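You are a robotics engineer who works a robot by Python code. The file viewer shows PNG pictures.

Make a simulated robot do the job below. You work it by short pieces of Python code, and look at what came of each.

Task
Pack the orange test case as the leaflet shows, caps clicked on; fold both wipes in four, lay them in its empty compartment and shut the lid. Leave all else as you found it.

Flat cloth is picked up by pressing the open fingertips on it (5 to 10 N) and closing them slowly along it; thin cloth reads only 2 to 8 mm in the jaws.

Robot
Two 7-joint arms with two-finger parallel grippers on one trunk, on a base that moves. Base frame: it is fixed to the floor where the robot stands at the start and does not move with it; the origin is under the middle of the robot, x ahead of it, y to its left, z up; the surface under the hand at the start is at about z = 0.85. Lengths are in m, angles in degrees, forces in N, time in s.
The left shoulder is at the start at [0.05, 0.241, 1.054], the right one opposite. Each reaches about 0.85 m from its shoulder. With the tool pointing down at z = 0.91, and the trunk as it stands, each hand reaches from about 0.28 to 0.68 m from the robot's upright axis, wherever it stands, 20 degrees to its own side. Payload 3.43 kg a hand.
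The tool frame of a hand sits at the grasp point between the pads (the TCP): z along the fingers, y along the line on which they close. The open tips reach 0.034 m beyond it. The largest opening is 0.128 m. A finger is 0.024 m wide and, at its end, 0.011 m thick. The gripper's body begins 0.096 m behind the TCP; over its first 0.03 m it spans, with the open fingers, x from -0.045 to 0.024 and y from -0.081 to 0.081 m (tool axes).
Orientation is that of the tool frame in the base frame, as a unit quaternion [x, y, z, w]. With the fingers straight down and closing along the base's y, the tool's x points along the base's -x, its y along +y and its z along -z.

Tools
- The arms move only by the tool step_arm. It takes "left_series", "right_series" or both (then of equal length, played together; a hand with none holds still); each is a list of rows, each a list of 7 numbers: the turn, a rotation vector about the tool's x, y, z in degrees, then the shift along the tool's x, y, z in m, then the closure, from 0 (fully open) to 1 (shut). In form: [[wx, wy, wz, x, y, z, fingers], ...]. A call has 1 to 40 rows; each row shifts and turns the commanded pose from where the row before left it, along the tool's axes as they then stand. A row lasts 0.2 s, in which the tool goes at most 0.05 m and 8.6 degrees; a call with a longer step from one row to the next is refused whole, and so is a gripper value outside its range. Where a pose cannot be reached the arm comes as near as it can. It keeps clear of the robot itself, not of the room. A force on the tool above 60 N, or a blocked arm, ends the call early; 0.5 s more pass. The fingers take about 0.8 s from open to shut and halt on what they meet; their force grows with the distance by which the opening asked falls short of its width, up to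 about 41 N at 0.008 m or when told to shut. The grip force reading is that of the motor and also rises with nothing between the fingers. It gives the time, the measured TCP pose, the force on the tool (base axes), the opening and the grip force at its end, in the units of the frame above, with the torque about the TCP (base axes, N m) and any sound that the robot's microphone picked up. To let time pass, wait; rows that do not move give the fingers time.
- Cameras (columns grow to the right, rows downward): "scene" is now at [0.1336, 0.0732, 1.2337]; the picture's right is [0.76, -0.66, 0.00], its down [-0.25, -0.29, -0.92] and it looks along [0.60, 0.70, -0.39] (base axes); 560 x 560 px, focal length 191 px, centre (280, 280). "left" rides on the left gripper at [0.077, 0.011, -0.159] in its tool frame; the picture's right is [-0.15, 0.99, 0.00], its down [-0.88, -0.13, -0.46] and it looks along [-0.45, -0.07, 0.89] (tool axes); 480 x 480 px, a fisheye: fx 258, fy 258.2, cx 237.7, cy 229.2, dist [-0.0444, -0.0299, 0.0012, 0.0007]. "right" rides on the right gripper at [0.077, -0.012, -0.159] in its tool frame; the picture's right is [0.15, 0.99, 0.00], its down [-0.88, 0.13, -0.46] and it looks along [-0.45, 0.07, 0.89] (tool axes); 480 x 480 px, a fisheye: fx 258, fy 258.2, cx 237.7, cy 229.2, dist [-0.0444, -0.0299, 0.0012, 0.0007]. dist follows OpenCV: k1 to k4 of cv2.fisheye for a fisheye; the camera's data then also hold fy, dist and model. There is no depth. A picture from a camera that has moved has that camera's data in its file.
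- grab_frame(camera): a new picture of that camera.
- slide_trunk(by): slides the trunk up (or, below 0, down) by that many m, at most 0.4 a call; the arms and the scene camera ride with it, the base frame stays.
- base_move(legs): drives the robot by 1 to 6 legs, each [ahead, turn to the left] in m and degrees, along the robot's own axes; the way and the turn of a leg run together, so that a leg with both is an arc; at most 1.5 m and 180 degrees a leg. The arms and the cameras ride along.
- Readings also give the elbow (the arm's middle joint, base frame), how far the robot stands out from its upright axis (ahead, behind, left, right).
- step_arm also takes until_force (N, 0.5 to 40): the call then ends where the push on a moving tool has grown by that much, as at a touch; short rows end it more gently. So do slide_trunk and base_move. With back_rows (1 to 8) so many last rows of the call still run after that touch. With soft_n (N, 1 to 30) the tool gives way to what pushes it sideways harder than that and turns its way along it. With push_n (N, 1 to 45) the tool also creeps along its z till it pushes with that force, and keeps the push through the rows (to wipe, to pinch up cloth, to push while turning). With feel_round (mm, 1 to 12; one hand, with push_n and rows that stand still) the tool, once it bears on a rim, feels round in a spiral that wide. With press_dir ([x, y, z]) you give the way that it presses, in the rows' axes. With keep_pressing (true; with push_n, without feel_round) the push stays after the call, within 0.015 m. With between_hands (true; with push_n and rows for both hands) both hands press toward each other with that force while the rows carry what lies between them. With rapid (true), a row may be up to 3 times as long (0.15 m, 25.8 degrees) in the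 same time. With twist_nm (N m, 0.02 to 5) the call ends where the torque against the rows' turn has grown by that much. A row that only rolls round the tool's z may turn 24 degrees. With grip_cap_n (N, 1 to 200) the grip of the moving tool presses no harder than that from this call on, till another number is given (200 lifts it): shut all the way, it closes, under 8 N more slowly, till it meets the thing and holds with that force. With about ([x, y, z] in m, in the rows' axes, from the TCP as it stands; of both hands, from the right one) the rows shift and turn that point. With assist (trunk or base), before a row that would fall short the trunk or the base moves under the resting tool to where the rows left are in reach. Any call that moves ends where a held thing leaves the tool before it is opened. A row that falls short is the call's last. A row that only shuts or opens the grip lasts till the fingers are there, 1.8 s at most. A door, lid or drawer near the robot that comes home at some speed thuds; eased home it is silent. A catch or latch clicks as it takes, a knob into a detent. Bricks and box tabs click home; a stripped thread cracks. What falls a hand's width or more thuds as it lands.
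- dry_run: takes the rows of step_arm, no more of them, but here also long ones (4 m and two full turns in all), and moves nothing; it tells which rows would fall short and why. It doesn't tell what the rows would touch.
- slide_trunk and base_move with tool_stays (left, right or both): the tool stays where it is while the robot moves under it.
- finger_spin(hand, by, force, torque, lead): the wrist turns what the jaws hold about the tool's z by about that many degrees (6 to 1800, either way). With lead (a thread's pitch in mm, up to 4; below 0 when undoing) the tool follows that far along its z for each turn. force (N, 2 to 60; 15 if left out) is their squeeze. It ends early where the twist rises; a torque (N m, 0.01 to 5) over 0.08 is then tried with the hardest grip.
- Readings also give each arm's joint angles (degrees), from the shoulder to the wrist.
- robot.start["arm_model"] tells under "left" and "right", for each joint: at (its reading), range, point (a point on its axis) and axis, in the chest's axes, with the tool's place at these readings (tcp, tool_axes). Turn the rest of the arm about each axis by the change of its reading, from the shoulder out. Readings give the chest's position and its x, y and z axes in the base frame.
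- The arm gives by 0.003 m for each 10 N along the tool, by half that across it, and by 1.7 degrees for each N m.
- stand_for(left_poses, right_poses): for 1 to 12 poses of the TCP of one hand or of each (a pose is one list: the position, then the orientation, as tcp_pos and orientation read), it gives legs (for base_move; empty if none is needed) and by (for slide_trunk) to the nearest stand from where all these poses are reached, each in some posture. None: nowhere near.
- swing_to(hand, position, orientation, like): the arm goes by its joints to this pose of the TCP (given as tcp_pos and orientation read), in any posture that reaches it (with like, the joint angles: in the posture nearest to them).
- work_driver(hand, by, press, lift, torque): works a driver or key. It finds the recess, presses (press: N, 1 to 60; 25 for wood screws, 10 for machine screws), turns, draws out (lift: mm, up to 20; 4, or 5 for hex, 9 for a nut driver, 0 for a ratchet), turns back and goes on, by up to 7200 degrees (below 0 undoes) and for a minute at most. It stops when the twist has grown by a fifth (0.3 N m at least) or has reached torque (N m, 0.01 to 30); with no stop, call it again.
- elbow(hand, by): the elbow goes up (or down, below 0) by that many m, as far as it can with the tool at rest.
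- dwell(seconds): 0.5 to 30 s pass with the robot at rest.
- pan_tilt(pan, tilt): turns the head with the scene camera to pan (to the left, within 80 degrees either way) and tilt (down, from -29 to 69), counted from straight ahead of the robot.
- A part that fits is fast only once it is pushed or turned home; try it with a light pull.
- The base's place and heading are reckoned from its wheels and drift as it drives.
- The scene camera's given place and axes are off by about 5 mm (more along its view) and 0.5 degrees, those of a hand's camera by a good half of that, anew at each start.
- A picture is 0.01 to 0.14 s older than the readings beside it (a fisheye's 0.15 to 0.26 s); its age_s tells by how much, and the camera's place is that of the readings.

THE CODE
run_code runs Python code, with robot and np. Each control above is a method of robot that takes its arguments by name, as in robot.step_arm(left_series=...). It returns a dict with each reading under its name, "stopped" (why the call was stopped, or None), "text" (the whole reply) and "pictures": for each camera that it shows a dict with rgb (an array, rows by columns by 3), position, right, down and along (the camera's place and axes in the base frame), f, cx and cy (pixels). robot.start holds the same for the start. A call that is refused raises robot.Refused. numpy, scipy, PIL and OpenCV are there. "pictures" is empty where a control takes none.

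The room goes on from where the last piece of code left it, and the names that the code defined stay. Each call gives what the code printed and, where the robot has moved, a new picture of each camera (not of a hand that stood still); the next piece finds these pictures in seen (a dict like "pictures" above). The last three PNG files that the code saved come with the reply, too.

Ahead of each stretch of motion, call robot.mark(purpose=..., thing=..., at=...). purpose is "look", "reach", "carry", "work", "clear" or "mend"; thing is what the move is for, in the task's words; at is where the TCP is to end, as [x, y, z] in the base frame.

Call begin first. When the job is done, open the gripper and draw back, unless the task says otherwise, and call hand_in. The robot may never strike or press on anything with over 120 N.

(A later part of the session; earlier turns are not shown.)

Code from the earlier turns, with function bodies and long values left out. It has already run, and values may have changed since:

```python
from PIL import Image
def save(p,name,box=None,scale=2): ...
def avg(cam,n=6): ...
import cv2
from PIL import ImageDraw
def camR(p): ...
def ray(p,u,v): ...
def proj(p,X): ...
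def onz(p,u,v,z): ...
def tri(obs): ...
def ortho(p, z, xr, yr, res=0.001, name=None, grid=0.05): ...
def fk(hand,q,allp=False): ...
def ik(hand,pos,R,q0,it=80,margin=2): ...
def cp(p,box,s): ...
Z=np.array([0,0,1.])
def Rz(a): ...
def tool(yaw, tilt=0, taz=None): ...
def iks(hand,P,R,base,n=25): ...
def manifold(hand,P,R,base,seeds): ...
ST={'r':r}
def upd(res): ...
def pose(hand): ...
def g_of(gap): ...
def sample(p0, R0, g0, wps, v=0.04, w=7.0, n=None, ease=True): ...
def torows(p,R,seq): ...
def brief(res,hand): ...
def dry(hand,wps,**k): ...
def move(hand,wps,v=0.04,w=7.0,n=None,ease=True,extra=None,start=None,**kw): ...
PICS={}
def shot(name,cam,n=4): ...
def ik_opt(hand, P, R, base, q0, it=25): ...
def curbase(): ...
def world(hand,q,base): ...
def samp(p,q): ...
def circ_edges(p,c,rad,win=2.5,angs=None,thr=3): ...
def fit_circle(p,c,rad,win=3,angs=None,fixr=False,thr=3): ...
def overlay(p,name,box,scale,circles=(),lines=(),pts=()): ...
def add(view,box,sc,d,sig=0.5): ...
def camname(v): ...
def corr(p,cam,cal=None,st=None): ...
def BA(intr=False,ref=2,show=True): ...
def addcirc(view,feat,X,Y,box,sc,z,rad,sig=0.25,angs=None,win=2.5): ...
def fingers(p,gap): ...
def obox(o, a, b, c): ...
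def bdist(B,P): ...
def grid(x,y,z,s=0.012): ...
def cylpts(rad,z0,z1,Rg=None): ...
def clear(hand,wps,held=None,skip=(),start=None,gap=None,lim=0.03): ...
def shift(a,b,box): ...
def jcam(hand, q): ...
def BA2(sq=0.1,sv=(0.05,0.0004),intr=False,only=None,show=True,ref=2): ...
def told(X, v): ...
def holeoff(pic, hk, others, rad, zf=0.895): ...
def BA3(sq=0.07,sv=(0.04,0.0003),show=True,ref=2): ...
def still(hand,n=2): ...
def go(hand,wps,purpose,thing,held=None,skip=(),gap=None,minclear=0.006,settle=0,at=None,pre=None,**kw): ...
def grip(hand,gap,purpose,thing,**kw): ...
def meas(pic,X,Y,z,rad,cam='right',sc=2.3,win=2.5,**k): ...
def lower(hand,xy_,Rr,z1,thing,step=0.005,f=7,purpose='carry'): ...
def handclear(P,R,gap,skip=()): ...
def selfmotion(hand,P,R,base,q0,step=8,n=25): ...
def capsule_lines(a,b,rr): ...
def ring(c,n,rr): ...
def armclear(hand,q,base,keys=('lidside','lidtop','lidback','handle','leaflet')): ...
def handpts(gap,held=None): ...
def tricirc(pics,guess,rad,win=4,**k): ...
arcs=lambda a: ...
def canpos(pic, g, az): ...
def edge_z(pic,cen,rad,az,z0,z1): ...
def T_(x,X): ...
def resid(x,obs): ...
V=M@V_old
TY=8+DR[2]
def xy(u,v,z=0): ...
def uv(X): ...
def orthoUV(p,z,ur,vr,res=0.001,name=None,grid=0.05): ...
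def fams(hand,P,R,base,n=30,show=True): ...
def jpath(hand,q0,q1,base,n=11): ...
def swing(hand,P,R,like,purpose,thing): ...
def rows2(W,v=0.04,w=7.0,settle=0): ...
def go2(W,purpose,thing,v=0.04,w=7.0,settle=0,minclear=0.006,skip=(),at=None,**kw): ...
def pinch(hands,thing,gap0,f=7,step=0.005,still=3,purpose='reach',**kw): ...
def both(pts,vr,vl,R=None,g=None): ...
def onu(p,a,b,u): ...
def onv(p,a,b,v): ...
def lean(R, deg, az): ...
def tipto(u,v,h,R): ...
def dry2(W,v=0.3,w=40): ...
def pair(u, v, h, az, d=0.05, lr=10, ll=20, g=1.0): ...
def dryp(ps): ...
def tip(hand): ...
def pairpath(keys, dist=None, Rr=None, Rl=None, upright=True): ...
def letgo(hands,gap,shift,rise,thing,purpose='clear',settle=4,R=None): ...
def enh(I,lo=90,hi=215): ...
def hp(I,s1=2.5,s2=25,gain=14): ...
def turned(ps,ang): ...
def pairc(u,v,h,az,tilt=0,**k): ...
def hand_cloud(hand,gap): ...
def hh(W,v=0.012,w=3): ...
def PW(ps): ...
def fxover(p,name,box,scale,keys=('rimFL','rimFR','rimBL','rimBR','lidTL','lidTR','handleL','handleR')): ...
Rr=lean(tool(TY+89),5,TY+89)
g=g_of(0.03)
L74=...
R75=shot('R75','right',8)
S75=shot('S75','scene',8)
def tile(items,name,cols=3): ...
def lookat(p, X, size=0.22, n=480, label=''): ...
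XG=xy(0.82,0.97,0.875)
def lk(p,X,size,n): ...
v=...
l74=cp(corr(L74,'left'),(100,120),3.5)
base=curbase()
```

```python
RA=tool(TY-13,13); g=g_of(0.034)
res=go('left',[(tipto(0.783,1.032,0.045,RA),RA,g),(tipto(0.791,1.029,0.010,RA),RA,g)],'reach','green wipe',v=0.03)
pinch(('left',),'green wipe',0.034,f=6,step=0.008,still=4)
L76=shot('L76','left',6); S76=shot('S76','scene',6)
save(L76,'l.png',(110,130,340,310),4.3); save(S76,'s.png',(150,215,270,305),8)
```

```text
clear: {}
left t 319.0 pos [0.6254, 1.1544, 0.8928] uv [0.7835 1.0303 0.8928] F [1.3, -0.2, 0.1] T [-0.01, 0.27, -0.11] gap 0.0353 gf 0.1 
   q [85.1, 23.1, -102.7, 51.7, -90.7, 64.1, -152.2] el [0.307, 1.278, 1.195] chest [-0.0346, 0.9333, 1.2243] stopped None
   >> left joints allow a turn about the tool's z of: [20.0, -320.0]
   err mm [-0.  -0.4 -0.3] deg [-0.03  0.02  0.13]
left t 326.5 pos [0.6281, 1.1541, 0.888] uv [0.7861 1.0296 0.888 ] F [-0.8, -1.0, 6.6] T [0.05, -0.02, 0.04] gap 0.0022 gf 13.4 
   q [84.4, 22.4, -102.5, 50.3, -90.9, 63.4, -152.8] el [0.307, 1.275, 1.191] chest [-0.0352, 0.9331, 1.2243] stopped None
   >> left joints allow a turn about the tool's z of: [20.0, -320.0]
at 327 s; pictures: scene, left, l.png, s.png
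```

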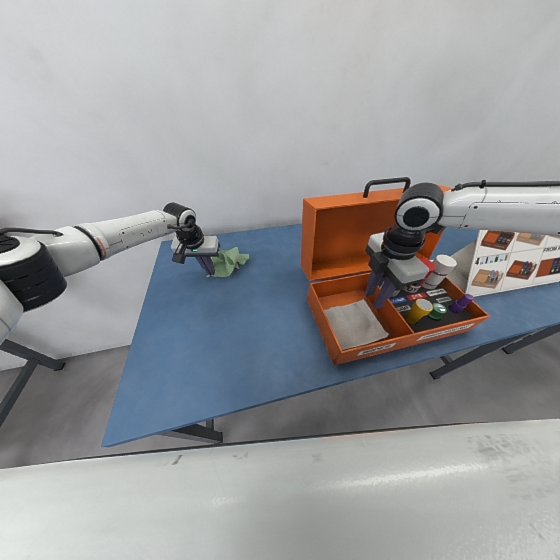

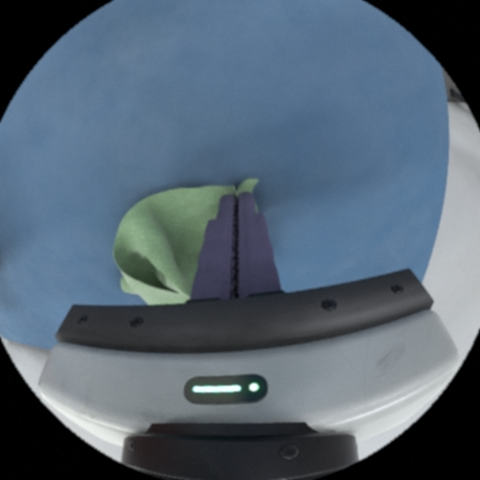

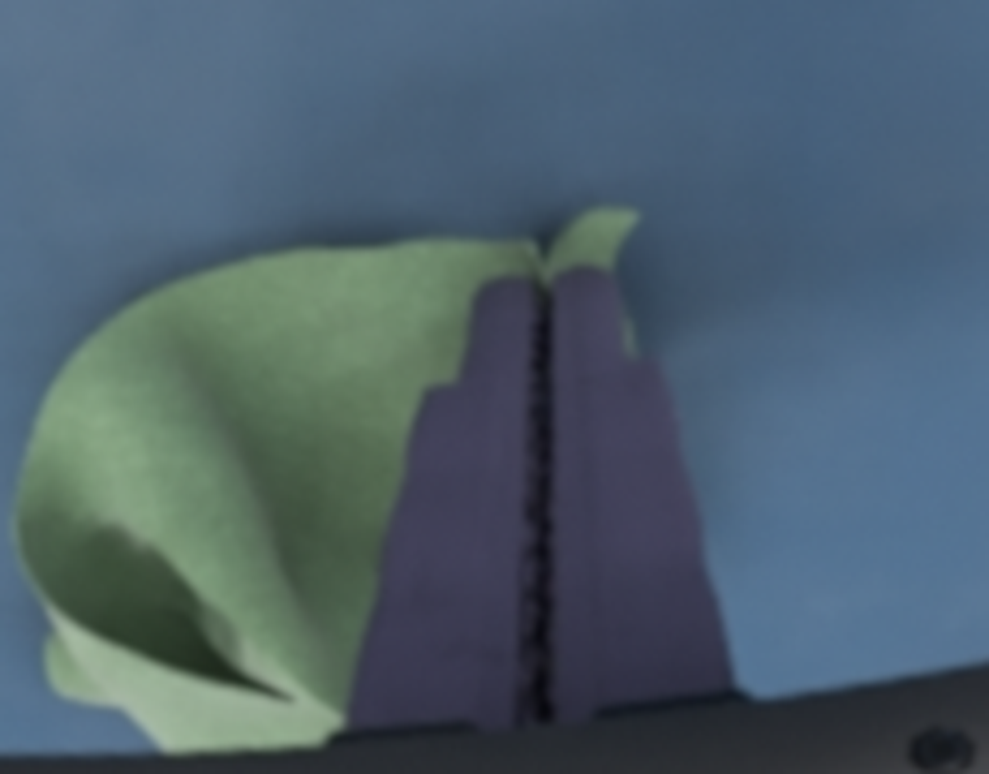

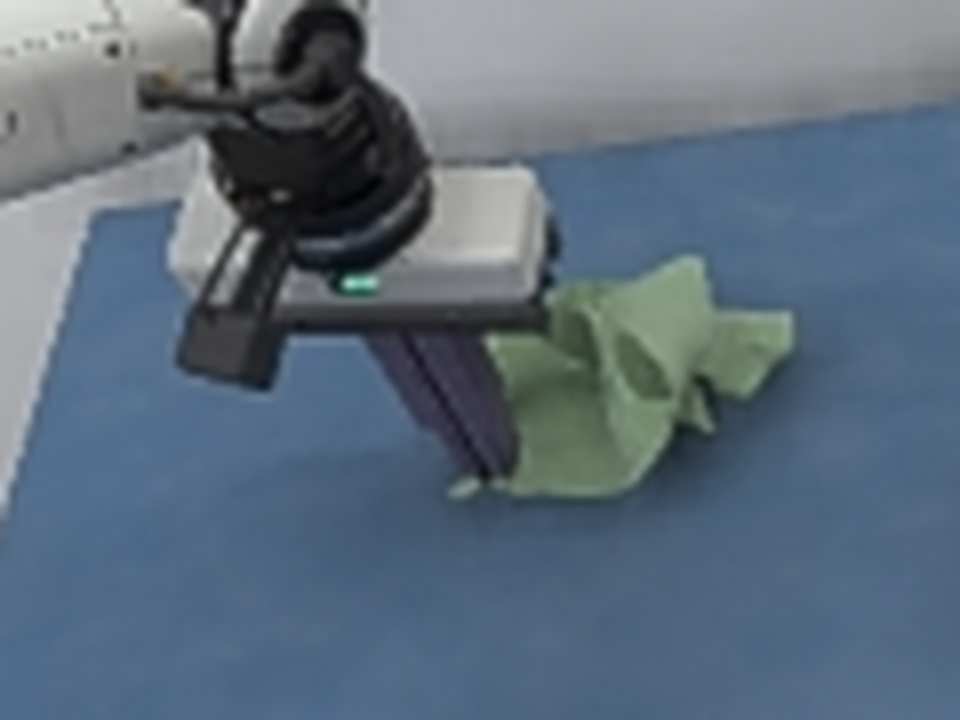

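```python
R1=tool(TY-13,8); R2=tool(TY-10,0); Rr=tool(TY+80); g=g_of(0.034)
pr,Rr0=pose('right')
W={'left':[(tipto(0.775,1.03,0.025,RA),RA),(tipto(0.64,1.03,0.04,R1),R1),(tipto(0.52,1.06,0.04,R2),R2),(tipto(0.45,1.13,0.03,R2),R2)],
   'right':[(pr+Z*0.035+V*0.03,Rr0,g),(xy(0.47,0.72,1.04),Rr,g),(xy(0.48,0.80,1.04),Rr,g),(xy(0.50,0.84,1.03),Rr,g)]}
res=go2(W,'work','green wipe',v=0.025,settle=4,at=W['left'][-1][0])
L77=shot('L77','left',6); S77=shot('S77','scene',8); R77=shot('R77','right',8)
save(S77,'s.png',(130,230,330,400),5); save(R77,'r.png',(40,100,340,350),3.3)
```

```text
clear: {}
clear: {}
left t 330.8 pos [0.2796, 1.1953, 0.9123] uv [0.4502 1.1312 0.9123] F [0.7, -0.6, -0.9] T [0.11, 0.12, -0.06] gap 0.0022 gf 13.6 
   q [95.1, 67.5, -113.3, 133.8, -101.6, 75.5, -112.7] el [0.151, 1.454, 1.228] chest [-0.0346, 0.9333, 1.224] stopped None
   >> left joints allow a turn about the tool's z of: [60.0, -280.0]
   >> right joints allow a turn about the tool's z of: [210.0, -160.0]
   err mm [-0.   1.3 -1.7]
right t 330.8 pos [0.3809, 0.9175, 1.0296] uv [0.5012 0.84   1.0296] F [0.8, -2.8, -0.1] T [0.39, 0.35, 0.08] gap 0.0331 gf 0.1 
   q [109.7, 14.6, -105.2, 97.6, 108.1, -78.2, -11.7] el [0.304, 0.633, 1.322] chest [-0.0346, 0.9333, 1.224] stopped None
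   >> left joints allow a turn about the tool's z of: [60.0, -280.0]
   >> right joints allow a turn about the tool's z of: [210.0, -160.0]
   err mm [ 1.2  0.2 -0.4]
at 331 s; pictures: scene, right, left, s.png, r.png
```

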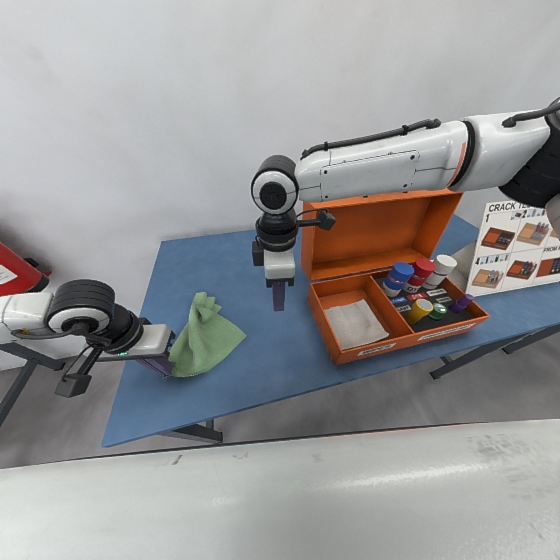

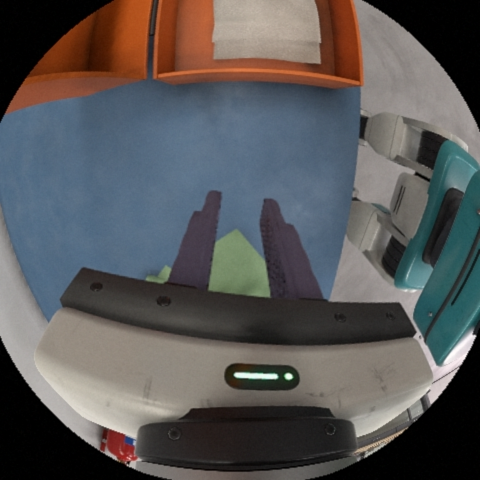

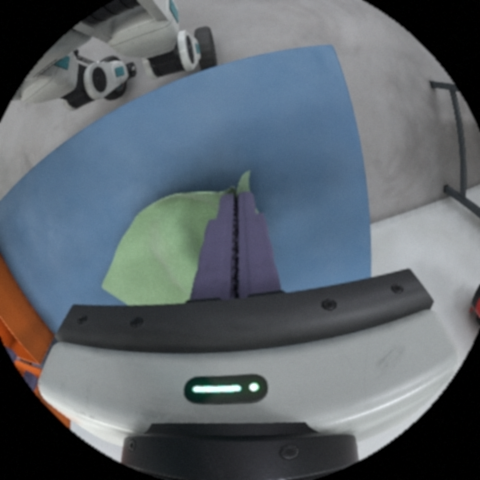

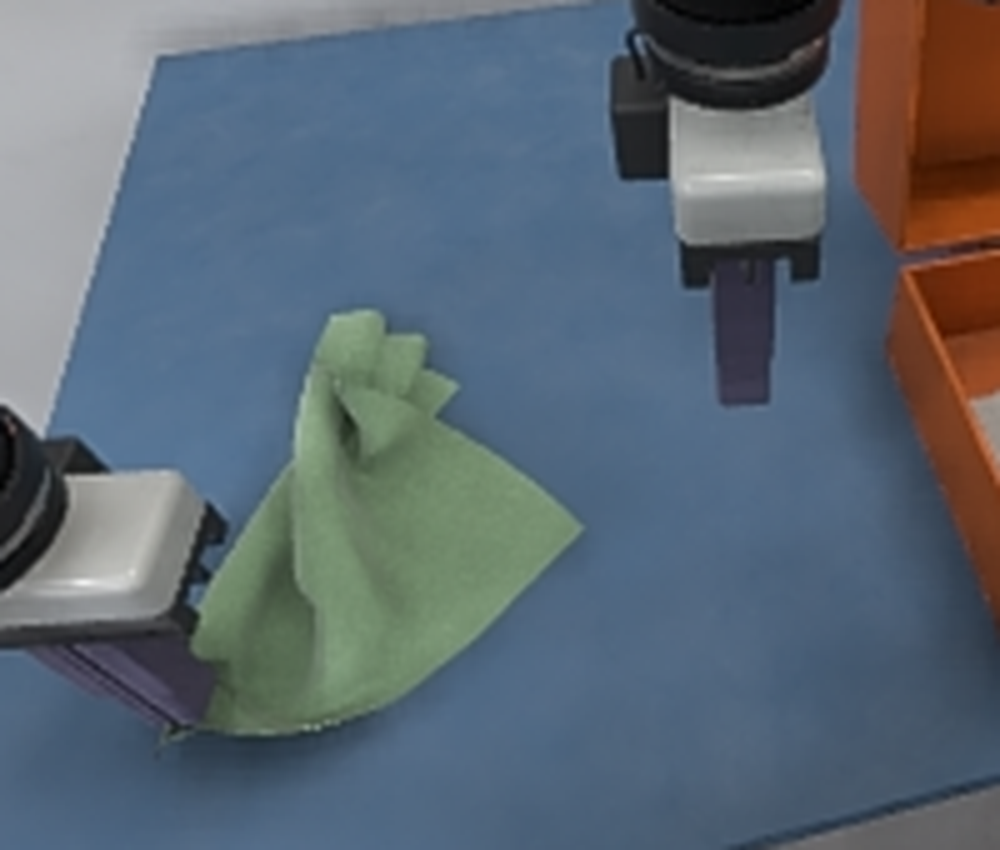

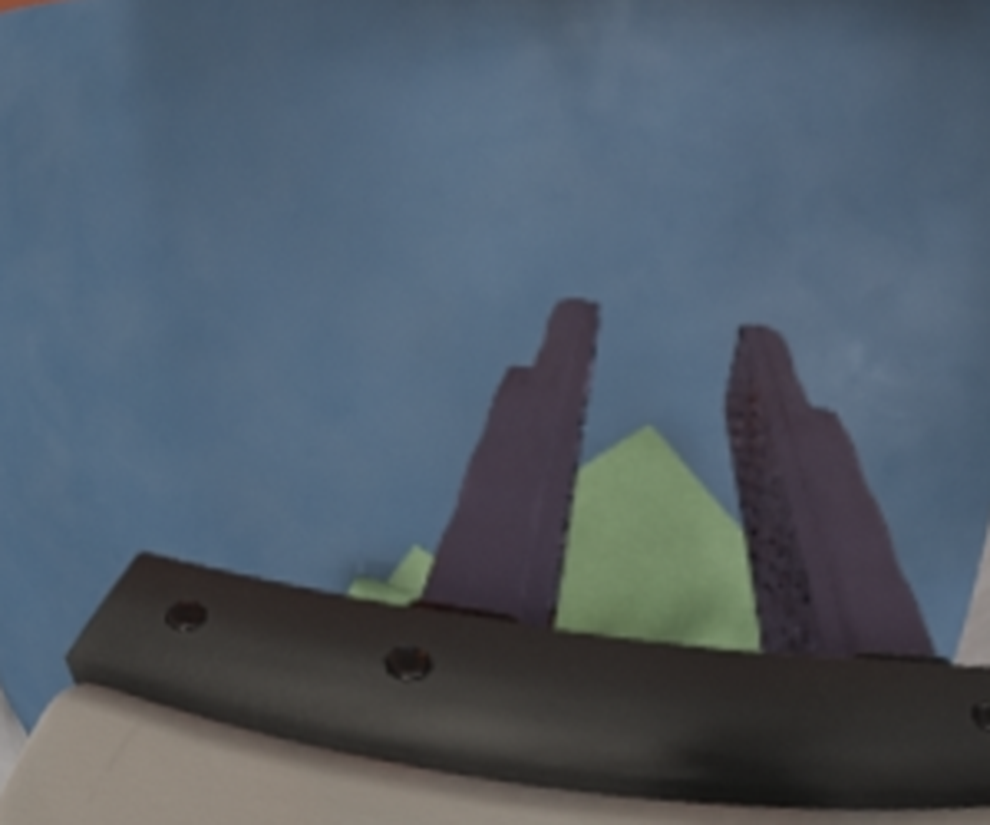

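```python
Sc=corr(S77,'scene'); s=cp(Sc,(130,230),5); r=cp(corr(R77,'right'),(40,100),3.3); l=cp(corr(L77,'left'),(0,0),1)
o=[s(585,527),r(649,424),l(102.5,287)]; X,e=tri(o); print(uv(X).round(4),e,[uv(onz(*x,0.851)).round(3).tolist()[:2] for x in o])
orthoUV(Sc,0.852,(0.38,0.74),(0.85,1.21),0.0004,'o.png'); orthoUV(corr(L77,'left'),0.852,(0.38,0.74),(0.85,1.21),0.0004,'o2.png')
```

```text
[0.5077 0.9328 0.8501] [[0.1, 0.3], [0.1, -0.0], [0.3, 0.7]] [[0.508, 0.933], [0.508, 0.932], [0.506, 0.934]]
at 331 s; pictures: o.png, o2.png
```

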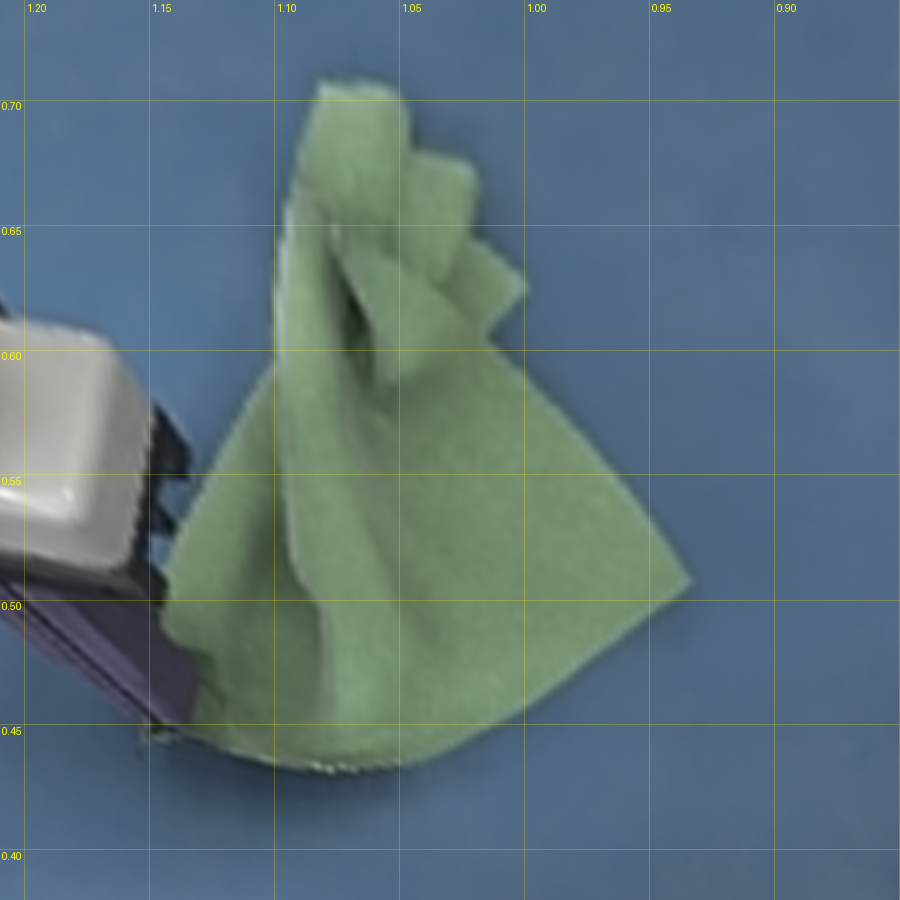

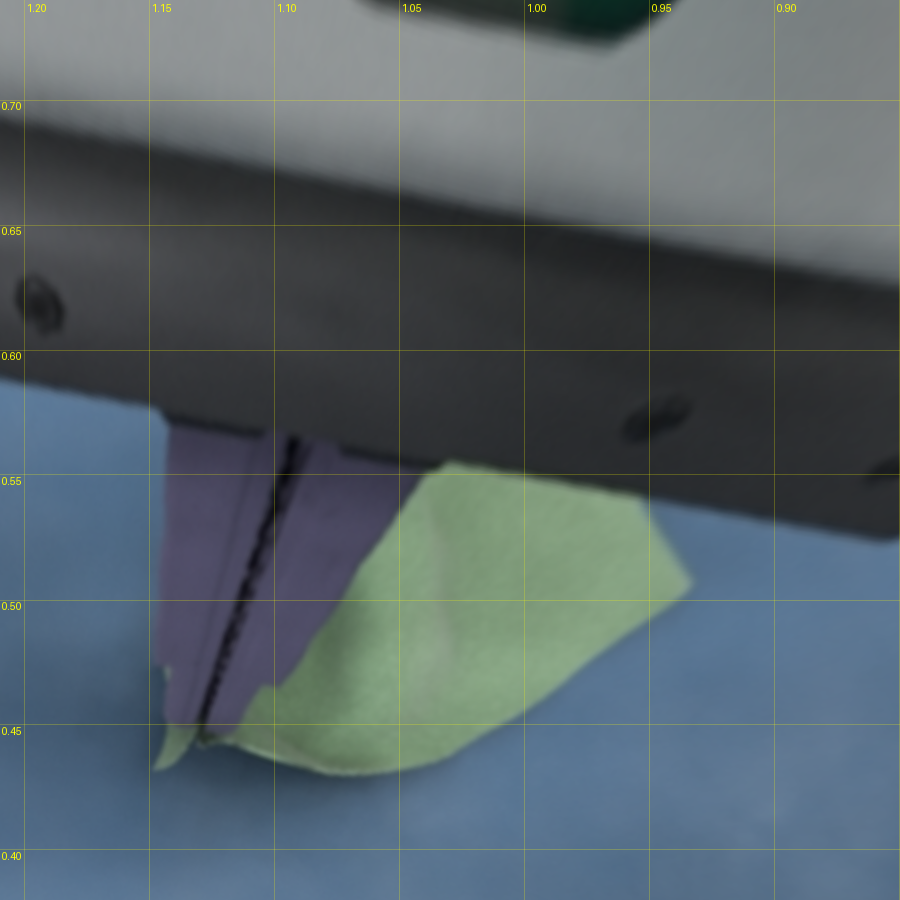

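```python
RC=tool(TY+127); g=g_of(0.034)
W={'right':[(tipto(0.515,0.94,0.07,tool(TY+115)),tool(TY+115),g),(tipto(0.521,0.966,0.03,RC),RC,g),(tipto(0.521,0.966,0.007,RC),RC,g)],'left':[pose('left')]}
print(hh(W))
res=go('right',W['right'],'reach','green wipe',v=0.03)
if res is not None:
    pinch(('right',),'green wipe',0.034,f=6,step=0.008,still=4)
    R78=shot('R78','right',4); S78=shot('S78','scene',4)
    save(R78,'r.png',(130,120,360,310),4.3); save(S78,'s.png',(130,230,330,400),5)
```

```text
(np.float64(0.032), 18, 19)
clear: {}
right t 333.1 pos [0.3787, 1.0456, 0.8913] uv [0.5215 0.9665 0.8913] F [0.7, -0.5, -1.8] T [-0.12, 0.22, 0.13] gap 0.0331 gf 0.0 
   q [90.8, -10.5, -110.0, 72.3, 97.1, -71.2, -55.4] el [0.317, 0.767, 1.222] chest [-0.0347, 0.9333, 1.2249] stopped None
   >> right joints allow a turn about the tool's z of: [230.0, -110.0]
   err mm [0.4 0.6 0.3] deg [-0.15 -0.06 -0.17]
right t 340.2 pos [0.3789, 1.0459, 0.8852] uv [0.5218 0.9667 0.8852] F [0.0, -0.4, 5.9] T [-0.02, 0.3, -0.08] gap 0.0022 gf 21.4 
   q [89.9, -10.5, -110.2, 71.9, 96.3, -70.7, -55.3] el [0.317, 0.768, 1.218] chest [-0.0351, 0.9332, 1.2249] stopped None
   >> right joints allow a turn about the tool's z of: [230.0, -110.0]
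at 340 s; pictures: scene, right, r.png, s.png
```

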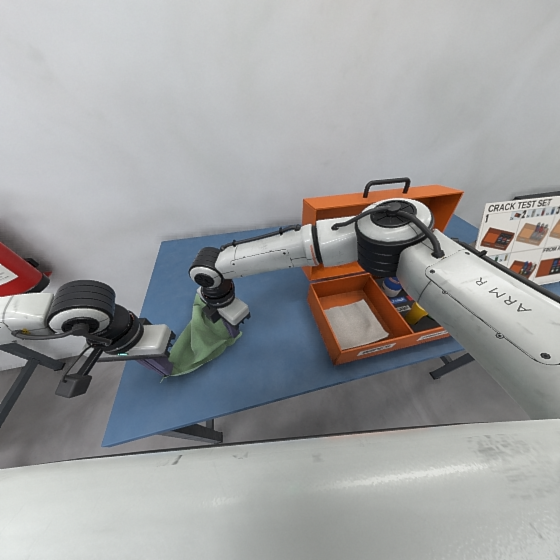

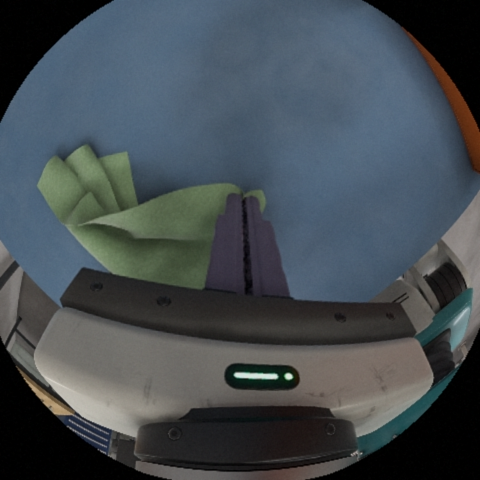

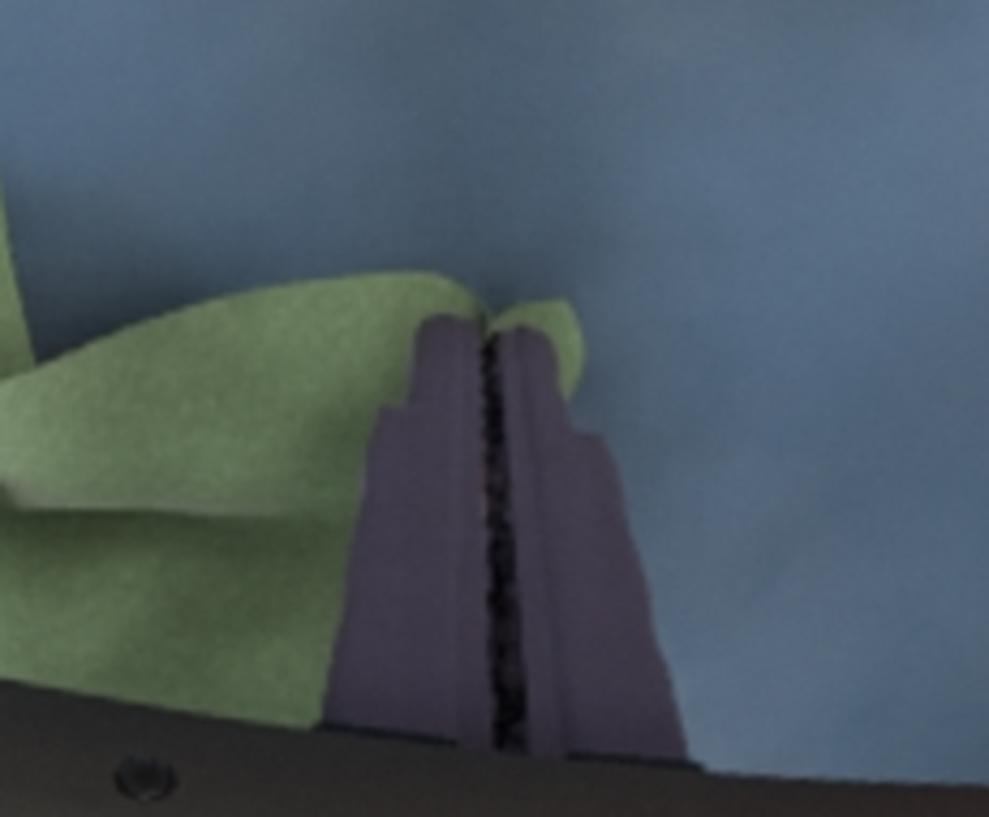

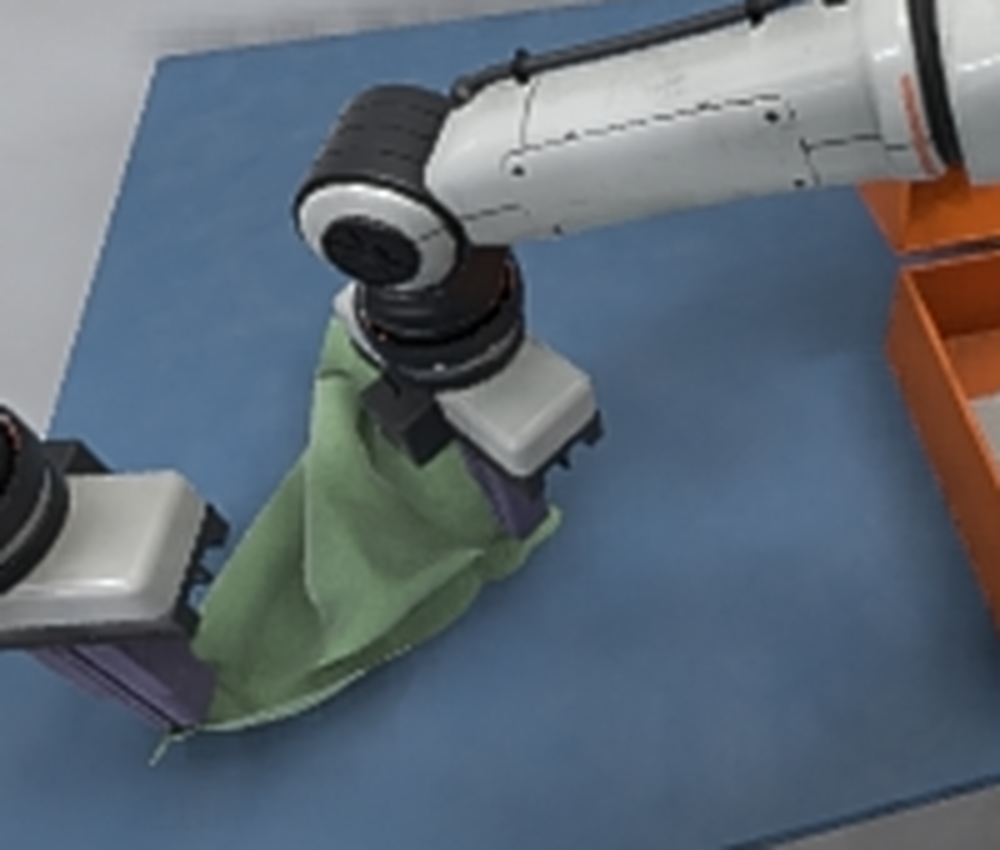

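```python
def gpair(u,v,h,az,dist,tilt=0,dhl=0.0):
    e=np.array([np.cos(np.radians(az)),np.sin(np.radians(az))]); d=dist/2
    Rr=lean(tool(TY+az),tilt,TY+az+90); Rl=lean(tool(TY+az-90),tilt,TY+az+90)
    return (tipto(u-d*e[0],v-d*e[1],h,Rr),Rr),(tipto(u+d*e[0],v+d*e[1],h+dhl,Rl),Rl)
W=PW([gpair(0.495,1.045,0.06,110,0.185,0,0.015),gpair(0.54,1.01,0.17,98,0.20,8,0.015),gpair(0.60,0.975,0.28,87,0.207,16,0.015)])
W['left'][0]=(W['left'][0][0],pose('left')[1]); W['left'][1]=(W['left'][1][0],lean(tool(TY-4),8,TY+180))
print(hh(W))
res=go2(W,'work','green wipe',v=0.03,settle=5)
if res is not None:
    L79=shot('L79','left',6); S79=shot('S79','scene',8); R79=shot('R79','right',6)
    save(S79,'s.png',(130,170,330,350),5); save(L79,'l.png',(40,60,340,320),3.3); save(R79,'r.png',(100,60,380,320),3.3)
```

```text
(np.float64(0.032), 0, 27)
clear: {}
clear: {}
right t 343.7 pos [0.4595, 0.9651, 1.1594] uv [0.5869 0.8731 1.1594] F [0.5, 3.1, -3.2] T [0.14, 0.01, 0.08] gap 0.0018 gf 20.9 
   q [118.6, 6.5, -97.3, 80.2, 104.7, -84.8, -24.6] el [0.289, 0.677, 1.37] chest [-0.0346, 0.9333, 1.2238] stopped None
   >> left joints allow a turn about the tool's z of: [50.0, -290.0]
   >> right joints allow a turn about the tool's z of: [220.0, -150.0]
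   err mm [ 1.5  1.2 -3.3]
left t 343.7 pos [0.434, 1.1685, 1.1781] uv [0.5975 1.0778 1.1781] F [0.6, -4.6, -0.3] T [0.0, -0.04, -0.17] gap 0.0022 gf 14.9 
   q [119.4, 50.0, -92.9, 106.2, -80.5, 96.2, -116.9] el [0.203, 1.399, 1.328] chest [-0.0346, 0.9333, 1.2238] stopped None
   >> left joints allow a turn about the tool's z of: [50.0, -290.0]
   >> right joints allow a turn about the tool's z of: [220.0, -150.0]
   err mm [ 1.6 -0.8  0.4]
at 346 s; pictures: scene, right, left, s.png, l.png, r.png
```

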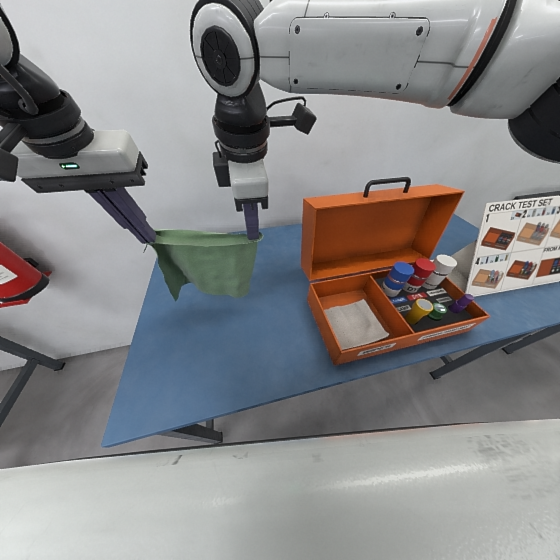

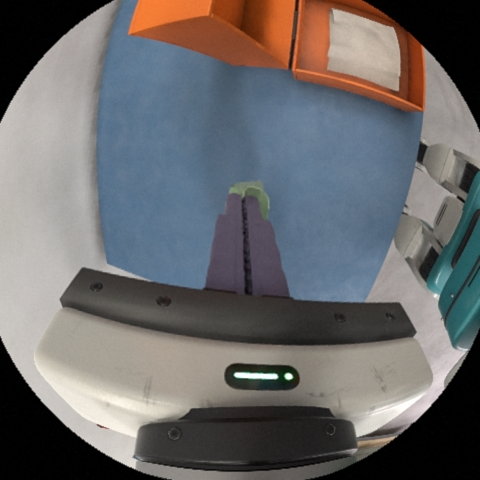

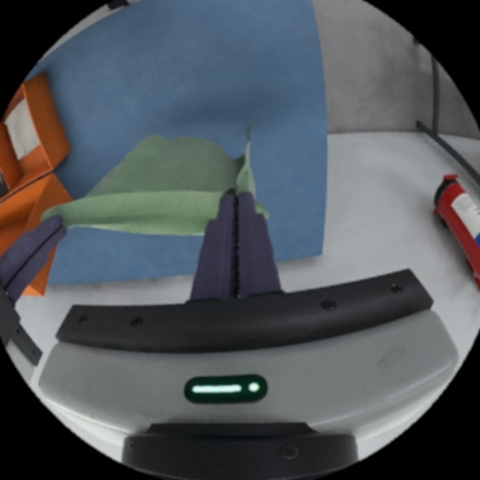

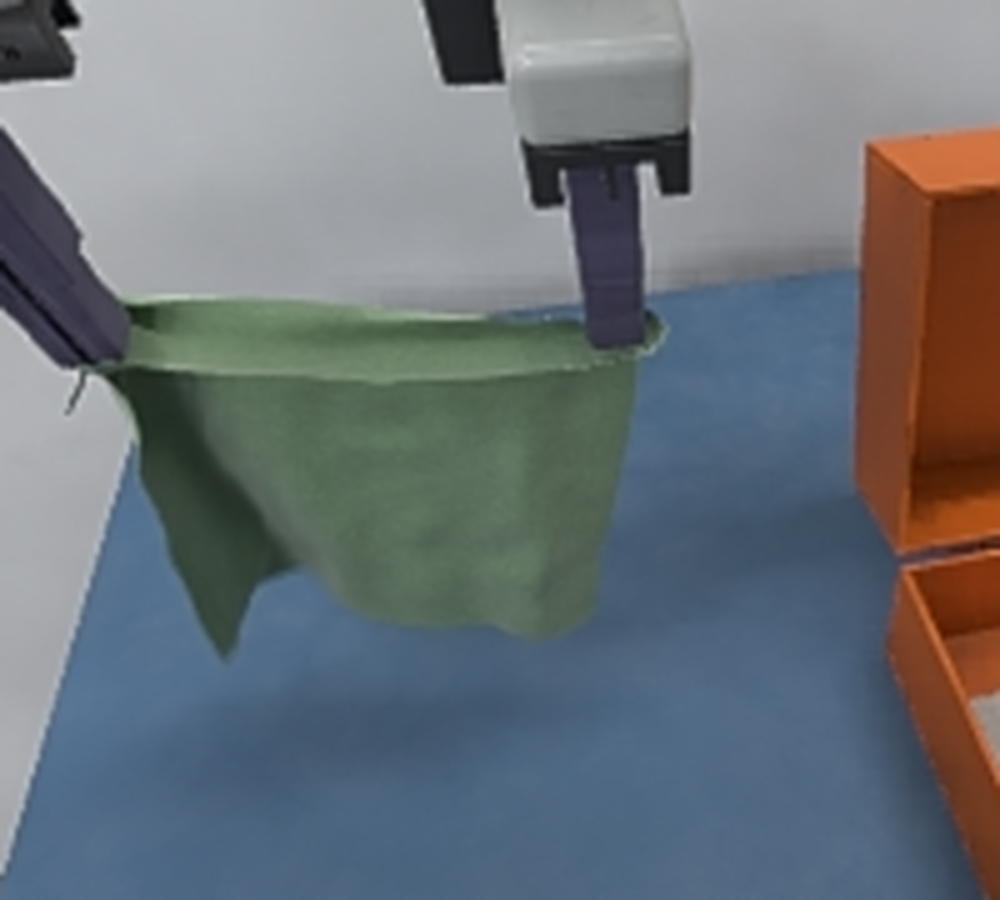

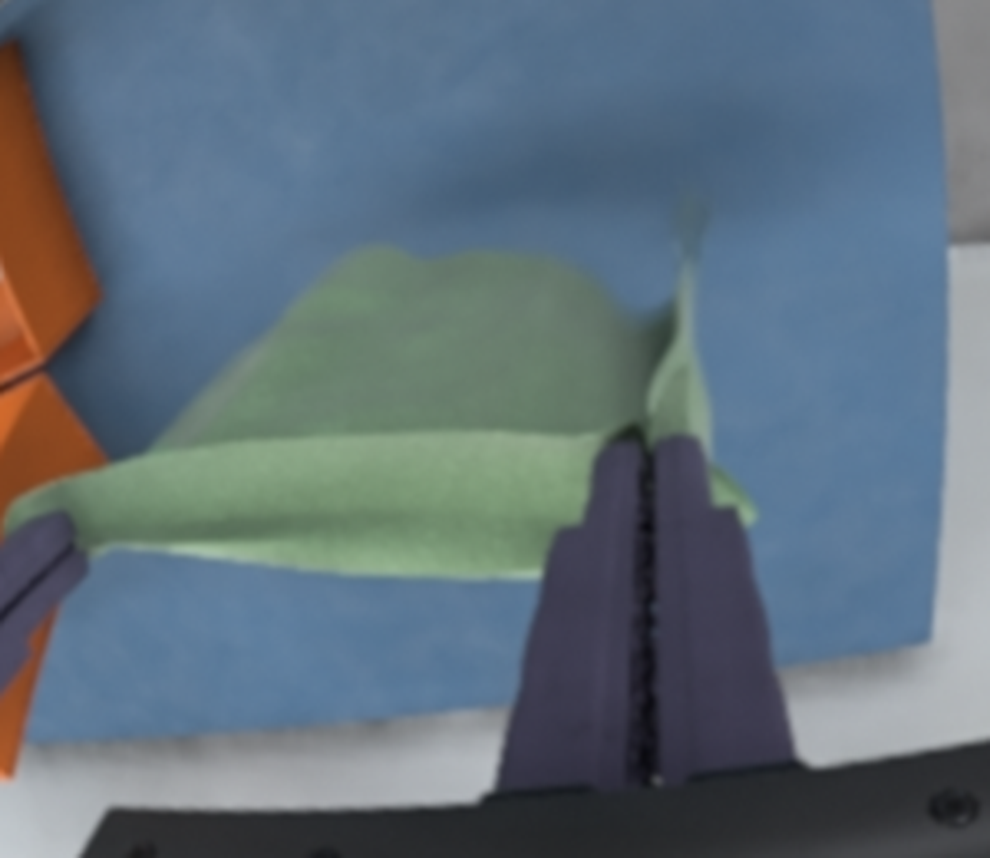

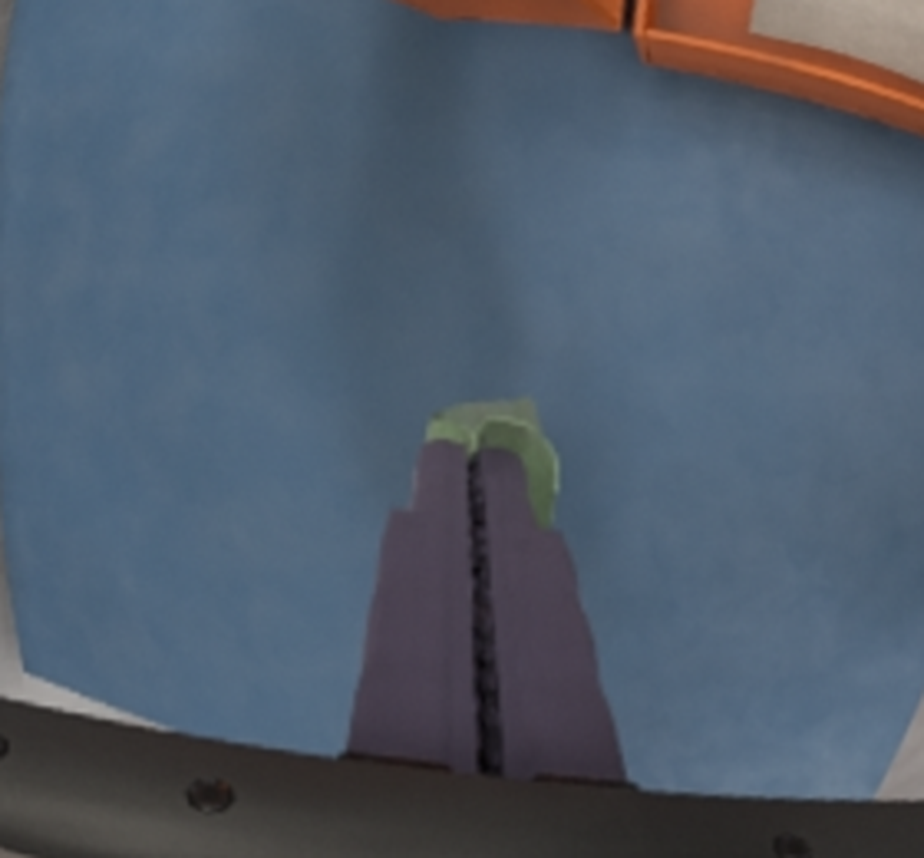

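```python
def gp2(u,v,h,az,dist,tr,ll,tl=0,dhl=0.0):
    e=np.array([np.cos(np.radians(az)),np.sin(np.radians(az))]); d=dist/2
    Rr=lean(tool(TY+az),tr,TY+az+90); Rl=lean(lean(tool(TY+az-90),ll,TY+az),tl,TY+az+90)
    return (tipto(u-d*e[0],v-d*e[1],h,Rr),Rr),(tipto(u+d*e[0],v+d*e[1],h+dhl,Rl),Rl)
W=PW([gp2(0.64,0.972,0.277,86,0.203,20,20,8,0.012),gp2(0.68,0.968,0.27,85,0.203,24,42,0,0.01)])
res=go2(W,'work','green wipe',v=0.025,w=5,settle=5)
if res is not None:
    L80=shot('L80','left',4); S80=shot('S80','scene',8); R80=shot('R80','right',4)
    save(S80,'s.png',(140,170,320,330),5.5); save(L80,'l.png',(40,40,400,320),2.8)
```

```text
clear: {}
clear: {}
right t 349.3 pos [0.5298, 0.9716, 1.1503] uv [0.6573 0.8671 1.1503] F [-0.3, 1.6, 0.1] T [-0.17, 0.08, -0.08] gap 0.0018 gf 20.5 
   q [116.5, 2.7, -101.6, 71.5, 96.8, -78.2, -26.8] el [0.295, 0.697, 1.359] chest [-0.0346, 0.9333, 1.2244] stopped None
   >> left joints allow a turn about the tool's z of: [20.0, -350.0]
   >> right joints allow a turn about the tool's z of: [200.0, -140.0]
   err mm [ 0.1 -1.  -0.8]
left t 349.3 pos [0.5226, 1.2002, 1.1538] uv [0.6903 1.0934 1.1538] F [1.2, -1.4, -0.9] T [-0.06, 0.16, -0.42] gap 0.0022 gf 13.9 
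   q [99.1, 51.7, -84.8, 65.0, -50.7, 88.0, -157.0] el [0.22, 1.406, 1.259] chest [-0.0346, 0.9333, 1.2244] stopped None
   >> left joints allow a turn about the tool's z of: [20.0, -350.0]
   >> right joints allow a turn about the tool's z of: [200.0, -140.0]
   err mm [-0.8  1.5 -1.5]
at 350 s; pictures: scene, right, left, s.png, l.png
```

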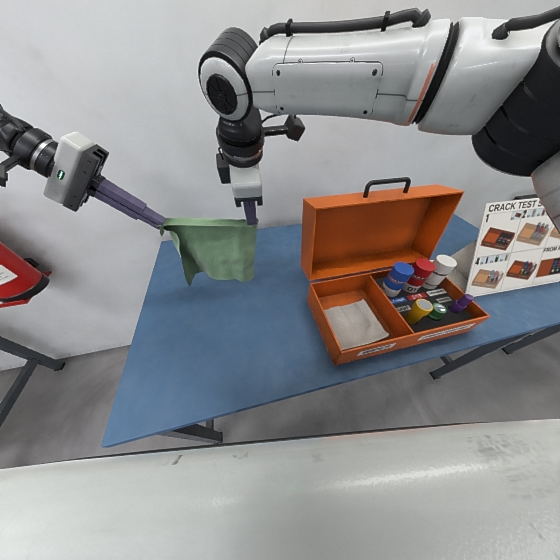

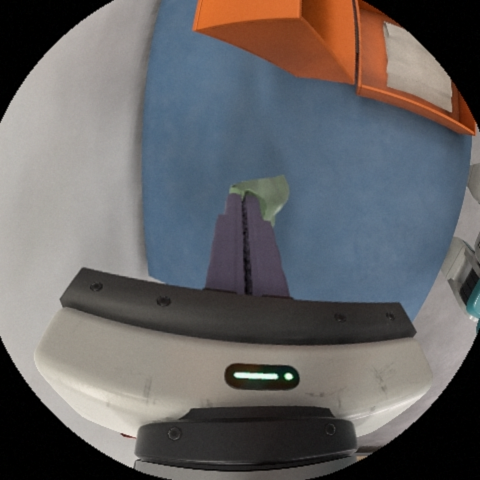

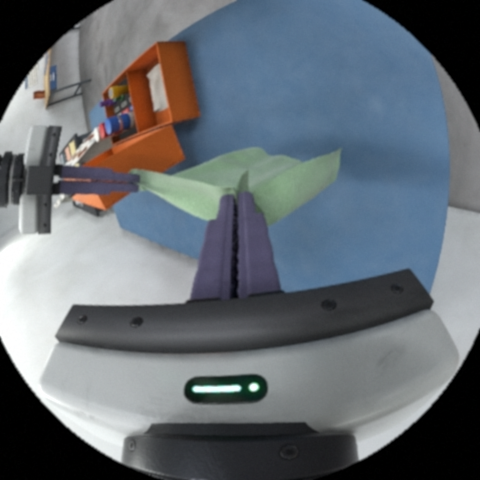

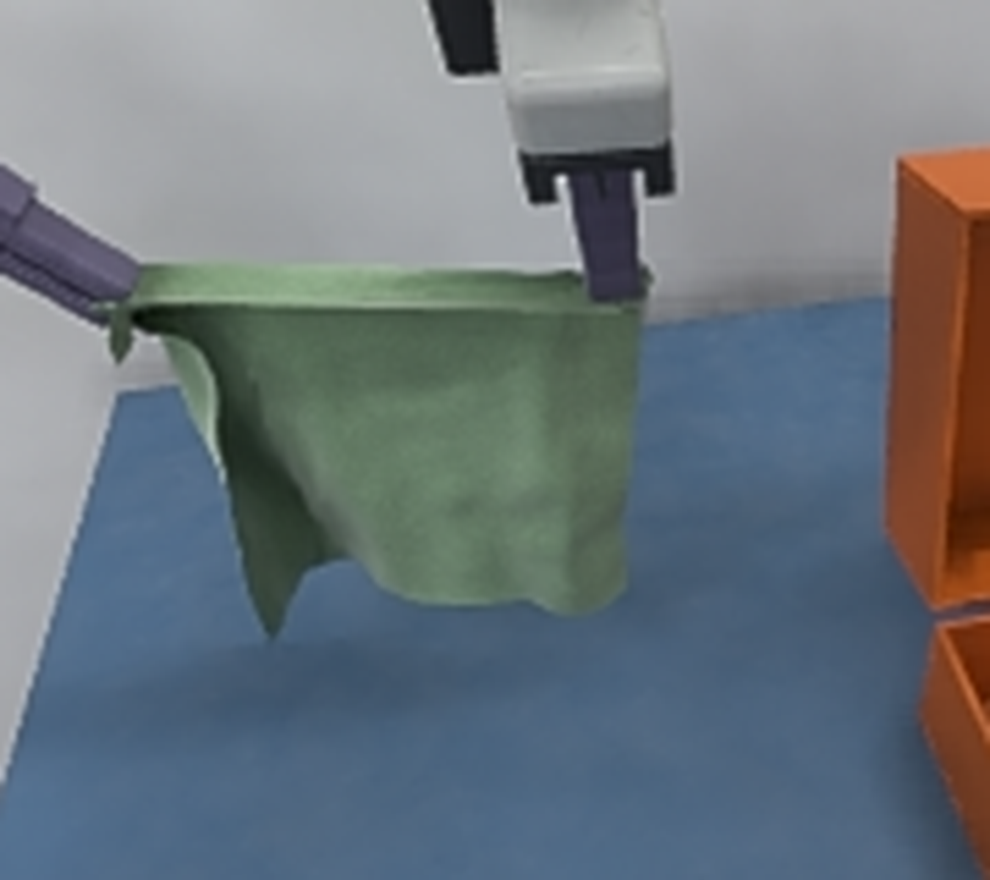

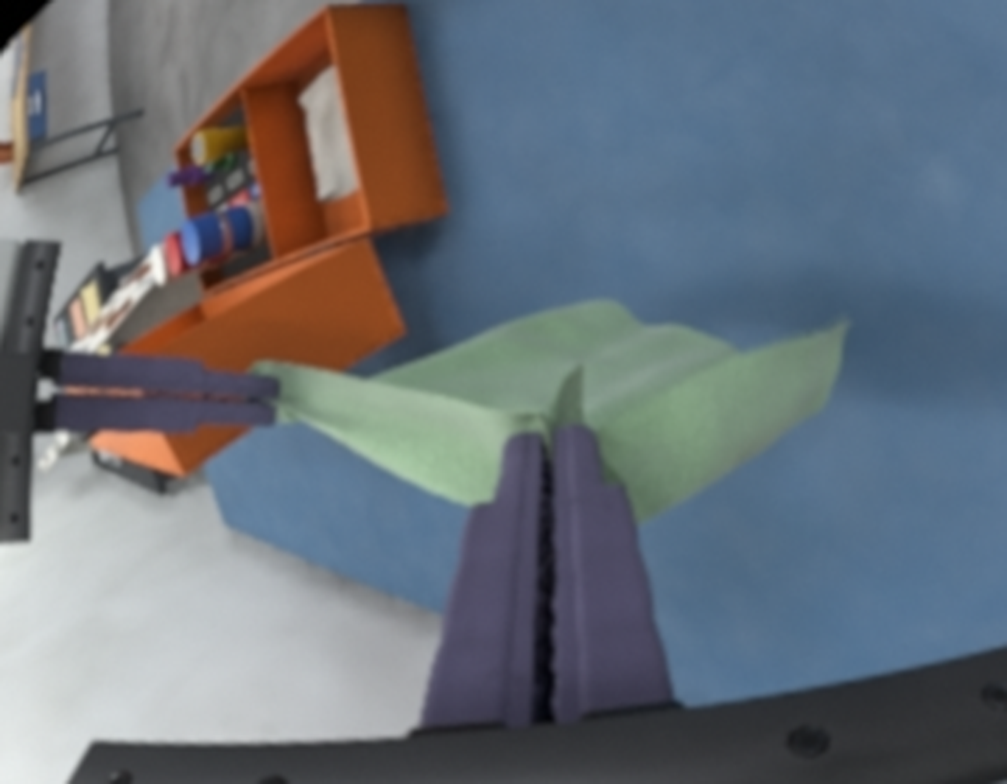

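```python
s=cp(corr(S80,'scene'),(140,170),5.5); l=cp(corr(L80,'left'),(40,40),2.8); r=cp(corr(R80,'right'),(0,0),1)
for k,o in {'left corner':[s(273,640),l(848,318)],'bulge':[s(305,570),l(828,400)],'right low':[s(575,614),l(612,300),r(287,178)],'mid':[s(420,602),l(680,324)],'A':[s(120,365),l(581,366)]}.items():
    X,e=tri(o); print(k,uv(X).round(3),e)
print(uv(tip('right')),uv(tip('left')))
```

```text
left corner [0.688 1.082 0.912] [[0.3, -0.5], [0.8, -0.8]]
bulge [0.734 1.066 0.917] [[-0.1, 0.1], [-0.2, 0.2]]
right low [0.685 0.901 0.882] [[3.8, 0.9], [-0.1, 3.4], [0.2, 7.7]]
mid [0.683 0.993 0.932] [[0.9, -1.7], [2.5, -2.9]]
A [0.663 1.076 1.114] [[0.1, -0.1], [0.3, -0.3]]
[0.67111635 0.86581793 1.11926161] [0.68838039 1.07078254 1.12852519]
at 350 s; pictures: none, as the robot has not moved
```

```python
W=PW([gp2(0.685,0.968,0.215,85,0.203,24,36,0,0.005),gp2(0.64,0.968,0.178,85,0.203,20,26,0,0.004),gp2(0.56,0.968,0.11,85,0.203,12,12,0,0.002),gp2(0.48,0.968,0.045,85,0.203,4,2),gp2(0.435,0.968,0.02,85,0.202,0,0),gp2(0.428,0.968,0.014,85,0.202,0,0)])
res=go2(W,'work','green wipe',v=0.022,w=5,settle=4)
if res is not None:
    L81=shot('L81','left',4); S81=shot('S81','scene',8); R81=shot('R81','right',4)
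    orthoUV(corr(S81,'scene'),0.852,(0.35,0.73),(0.78,1.16),0.0004,'o.png'); save(L81,'l.png',(40,100,400,320),2.8); save(R81,'r.png',(40,80,400,320),2.8)
```

```text
clear: {}
clear: {}
right t 355.1 pos [0.2959, 0.9311, 0.8971] uv [0.4199 0.8683 0.8971] F [2.1, 1.0, -1.5] T [0.05, 0.51, 0.0] gap 0.0018 gf 20.9 
   q [97.4, 9.8, -114.4, 111.1, 88.2, -65.7, 5.3] el [0.323, 0.657, 1.256] chest [-0.0346, 0.9333, 1.2249] stopped None
   >> left joints allow a turn about the tool's z of: [80.0, -270.0]
   >> right joints allow a turn about the tool's z of: [170.0, -170.0]
   err mm [ 0.6  1.  -0.9]
left t 355.1 pos [0.2782, 1.132, 0.8982] uv [0.4377 1.0692 0.8982] F [0.3, -0.5, -0.5] T [-0.26, 0.04, -0.14] gap 0.0022 gf 13.6 
   q [89.8, 53.6, -110.7, 132.8, -104.8, 75.1, -93.6] el [0.214, 1.413, 1.217] chest [-0.0346, 0.9333, 1.2249] stopped None
   >> left joints allow a turn about the tool's z of: [80.0, -270.0]
   >> right joints allow a turn about the tool's z of: [170.0, -170.0]
   err mm [0.8 0.7 0.2]
at 355 s; pictures: scene, right, left, o.png, l.png, r.png
```

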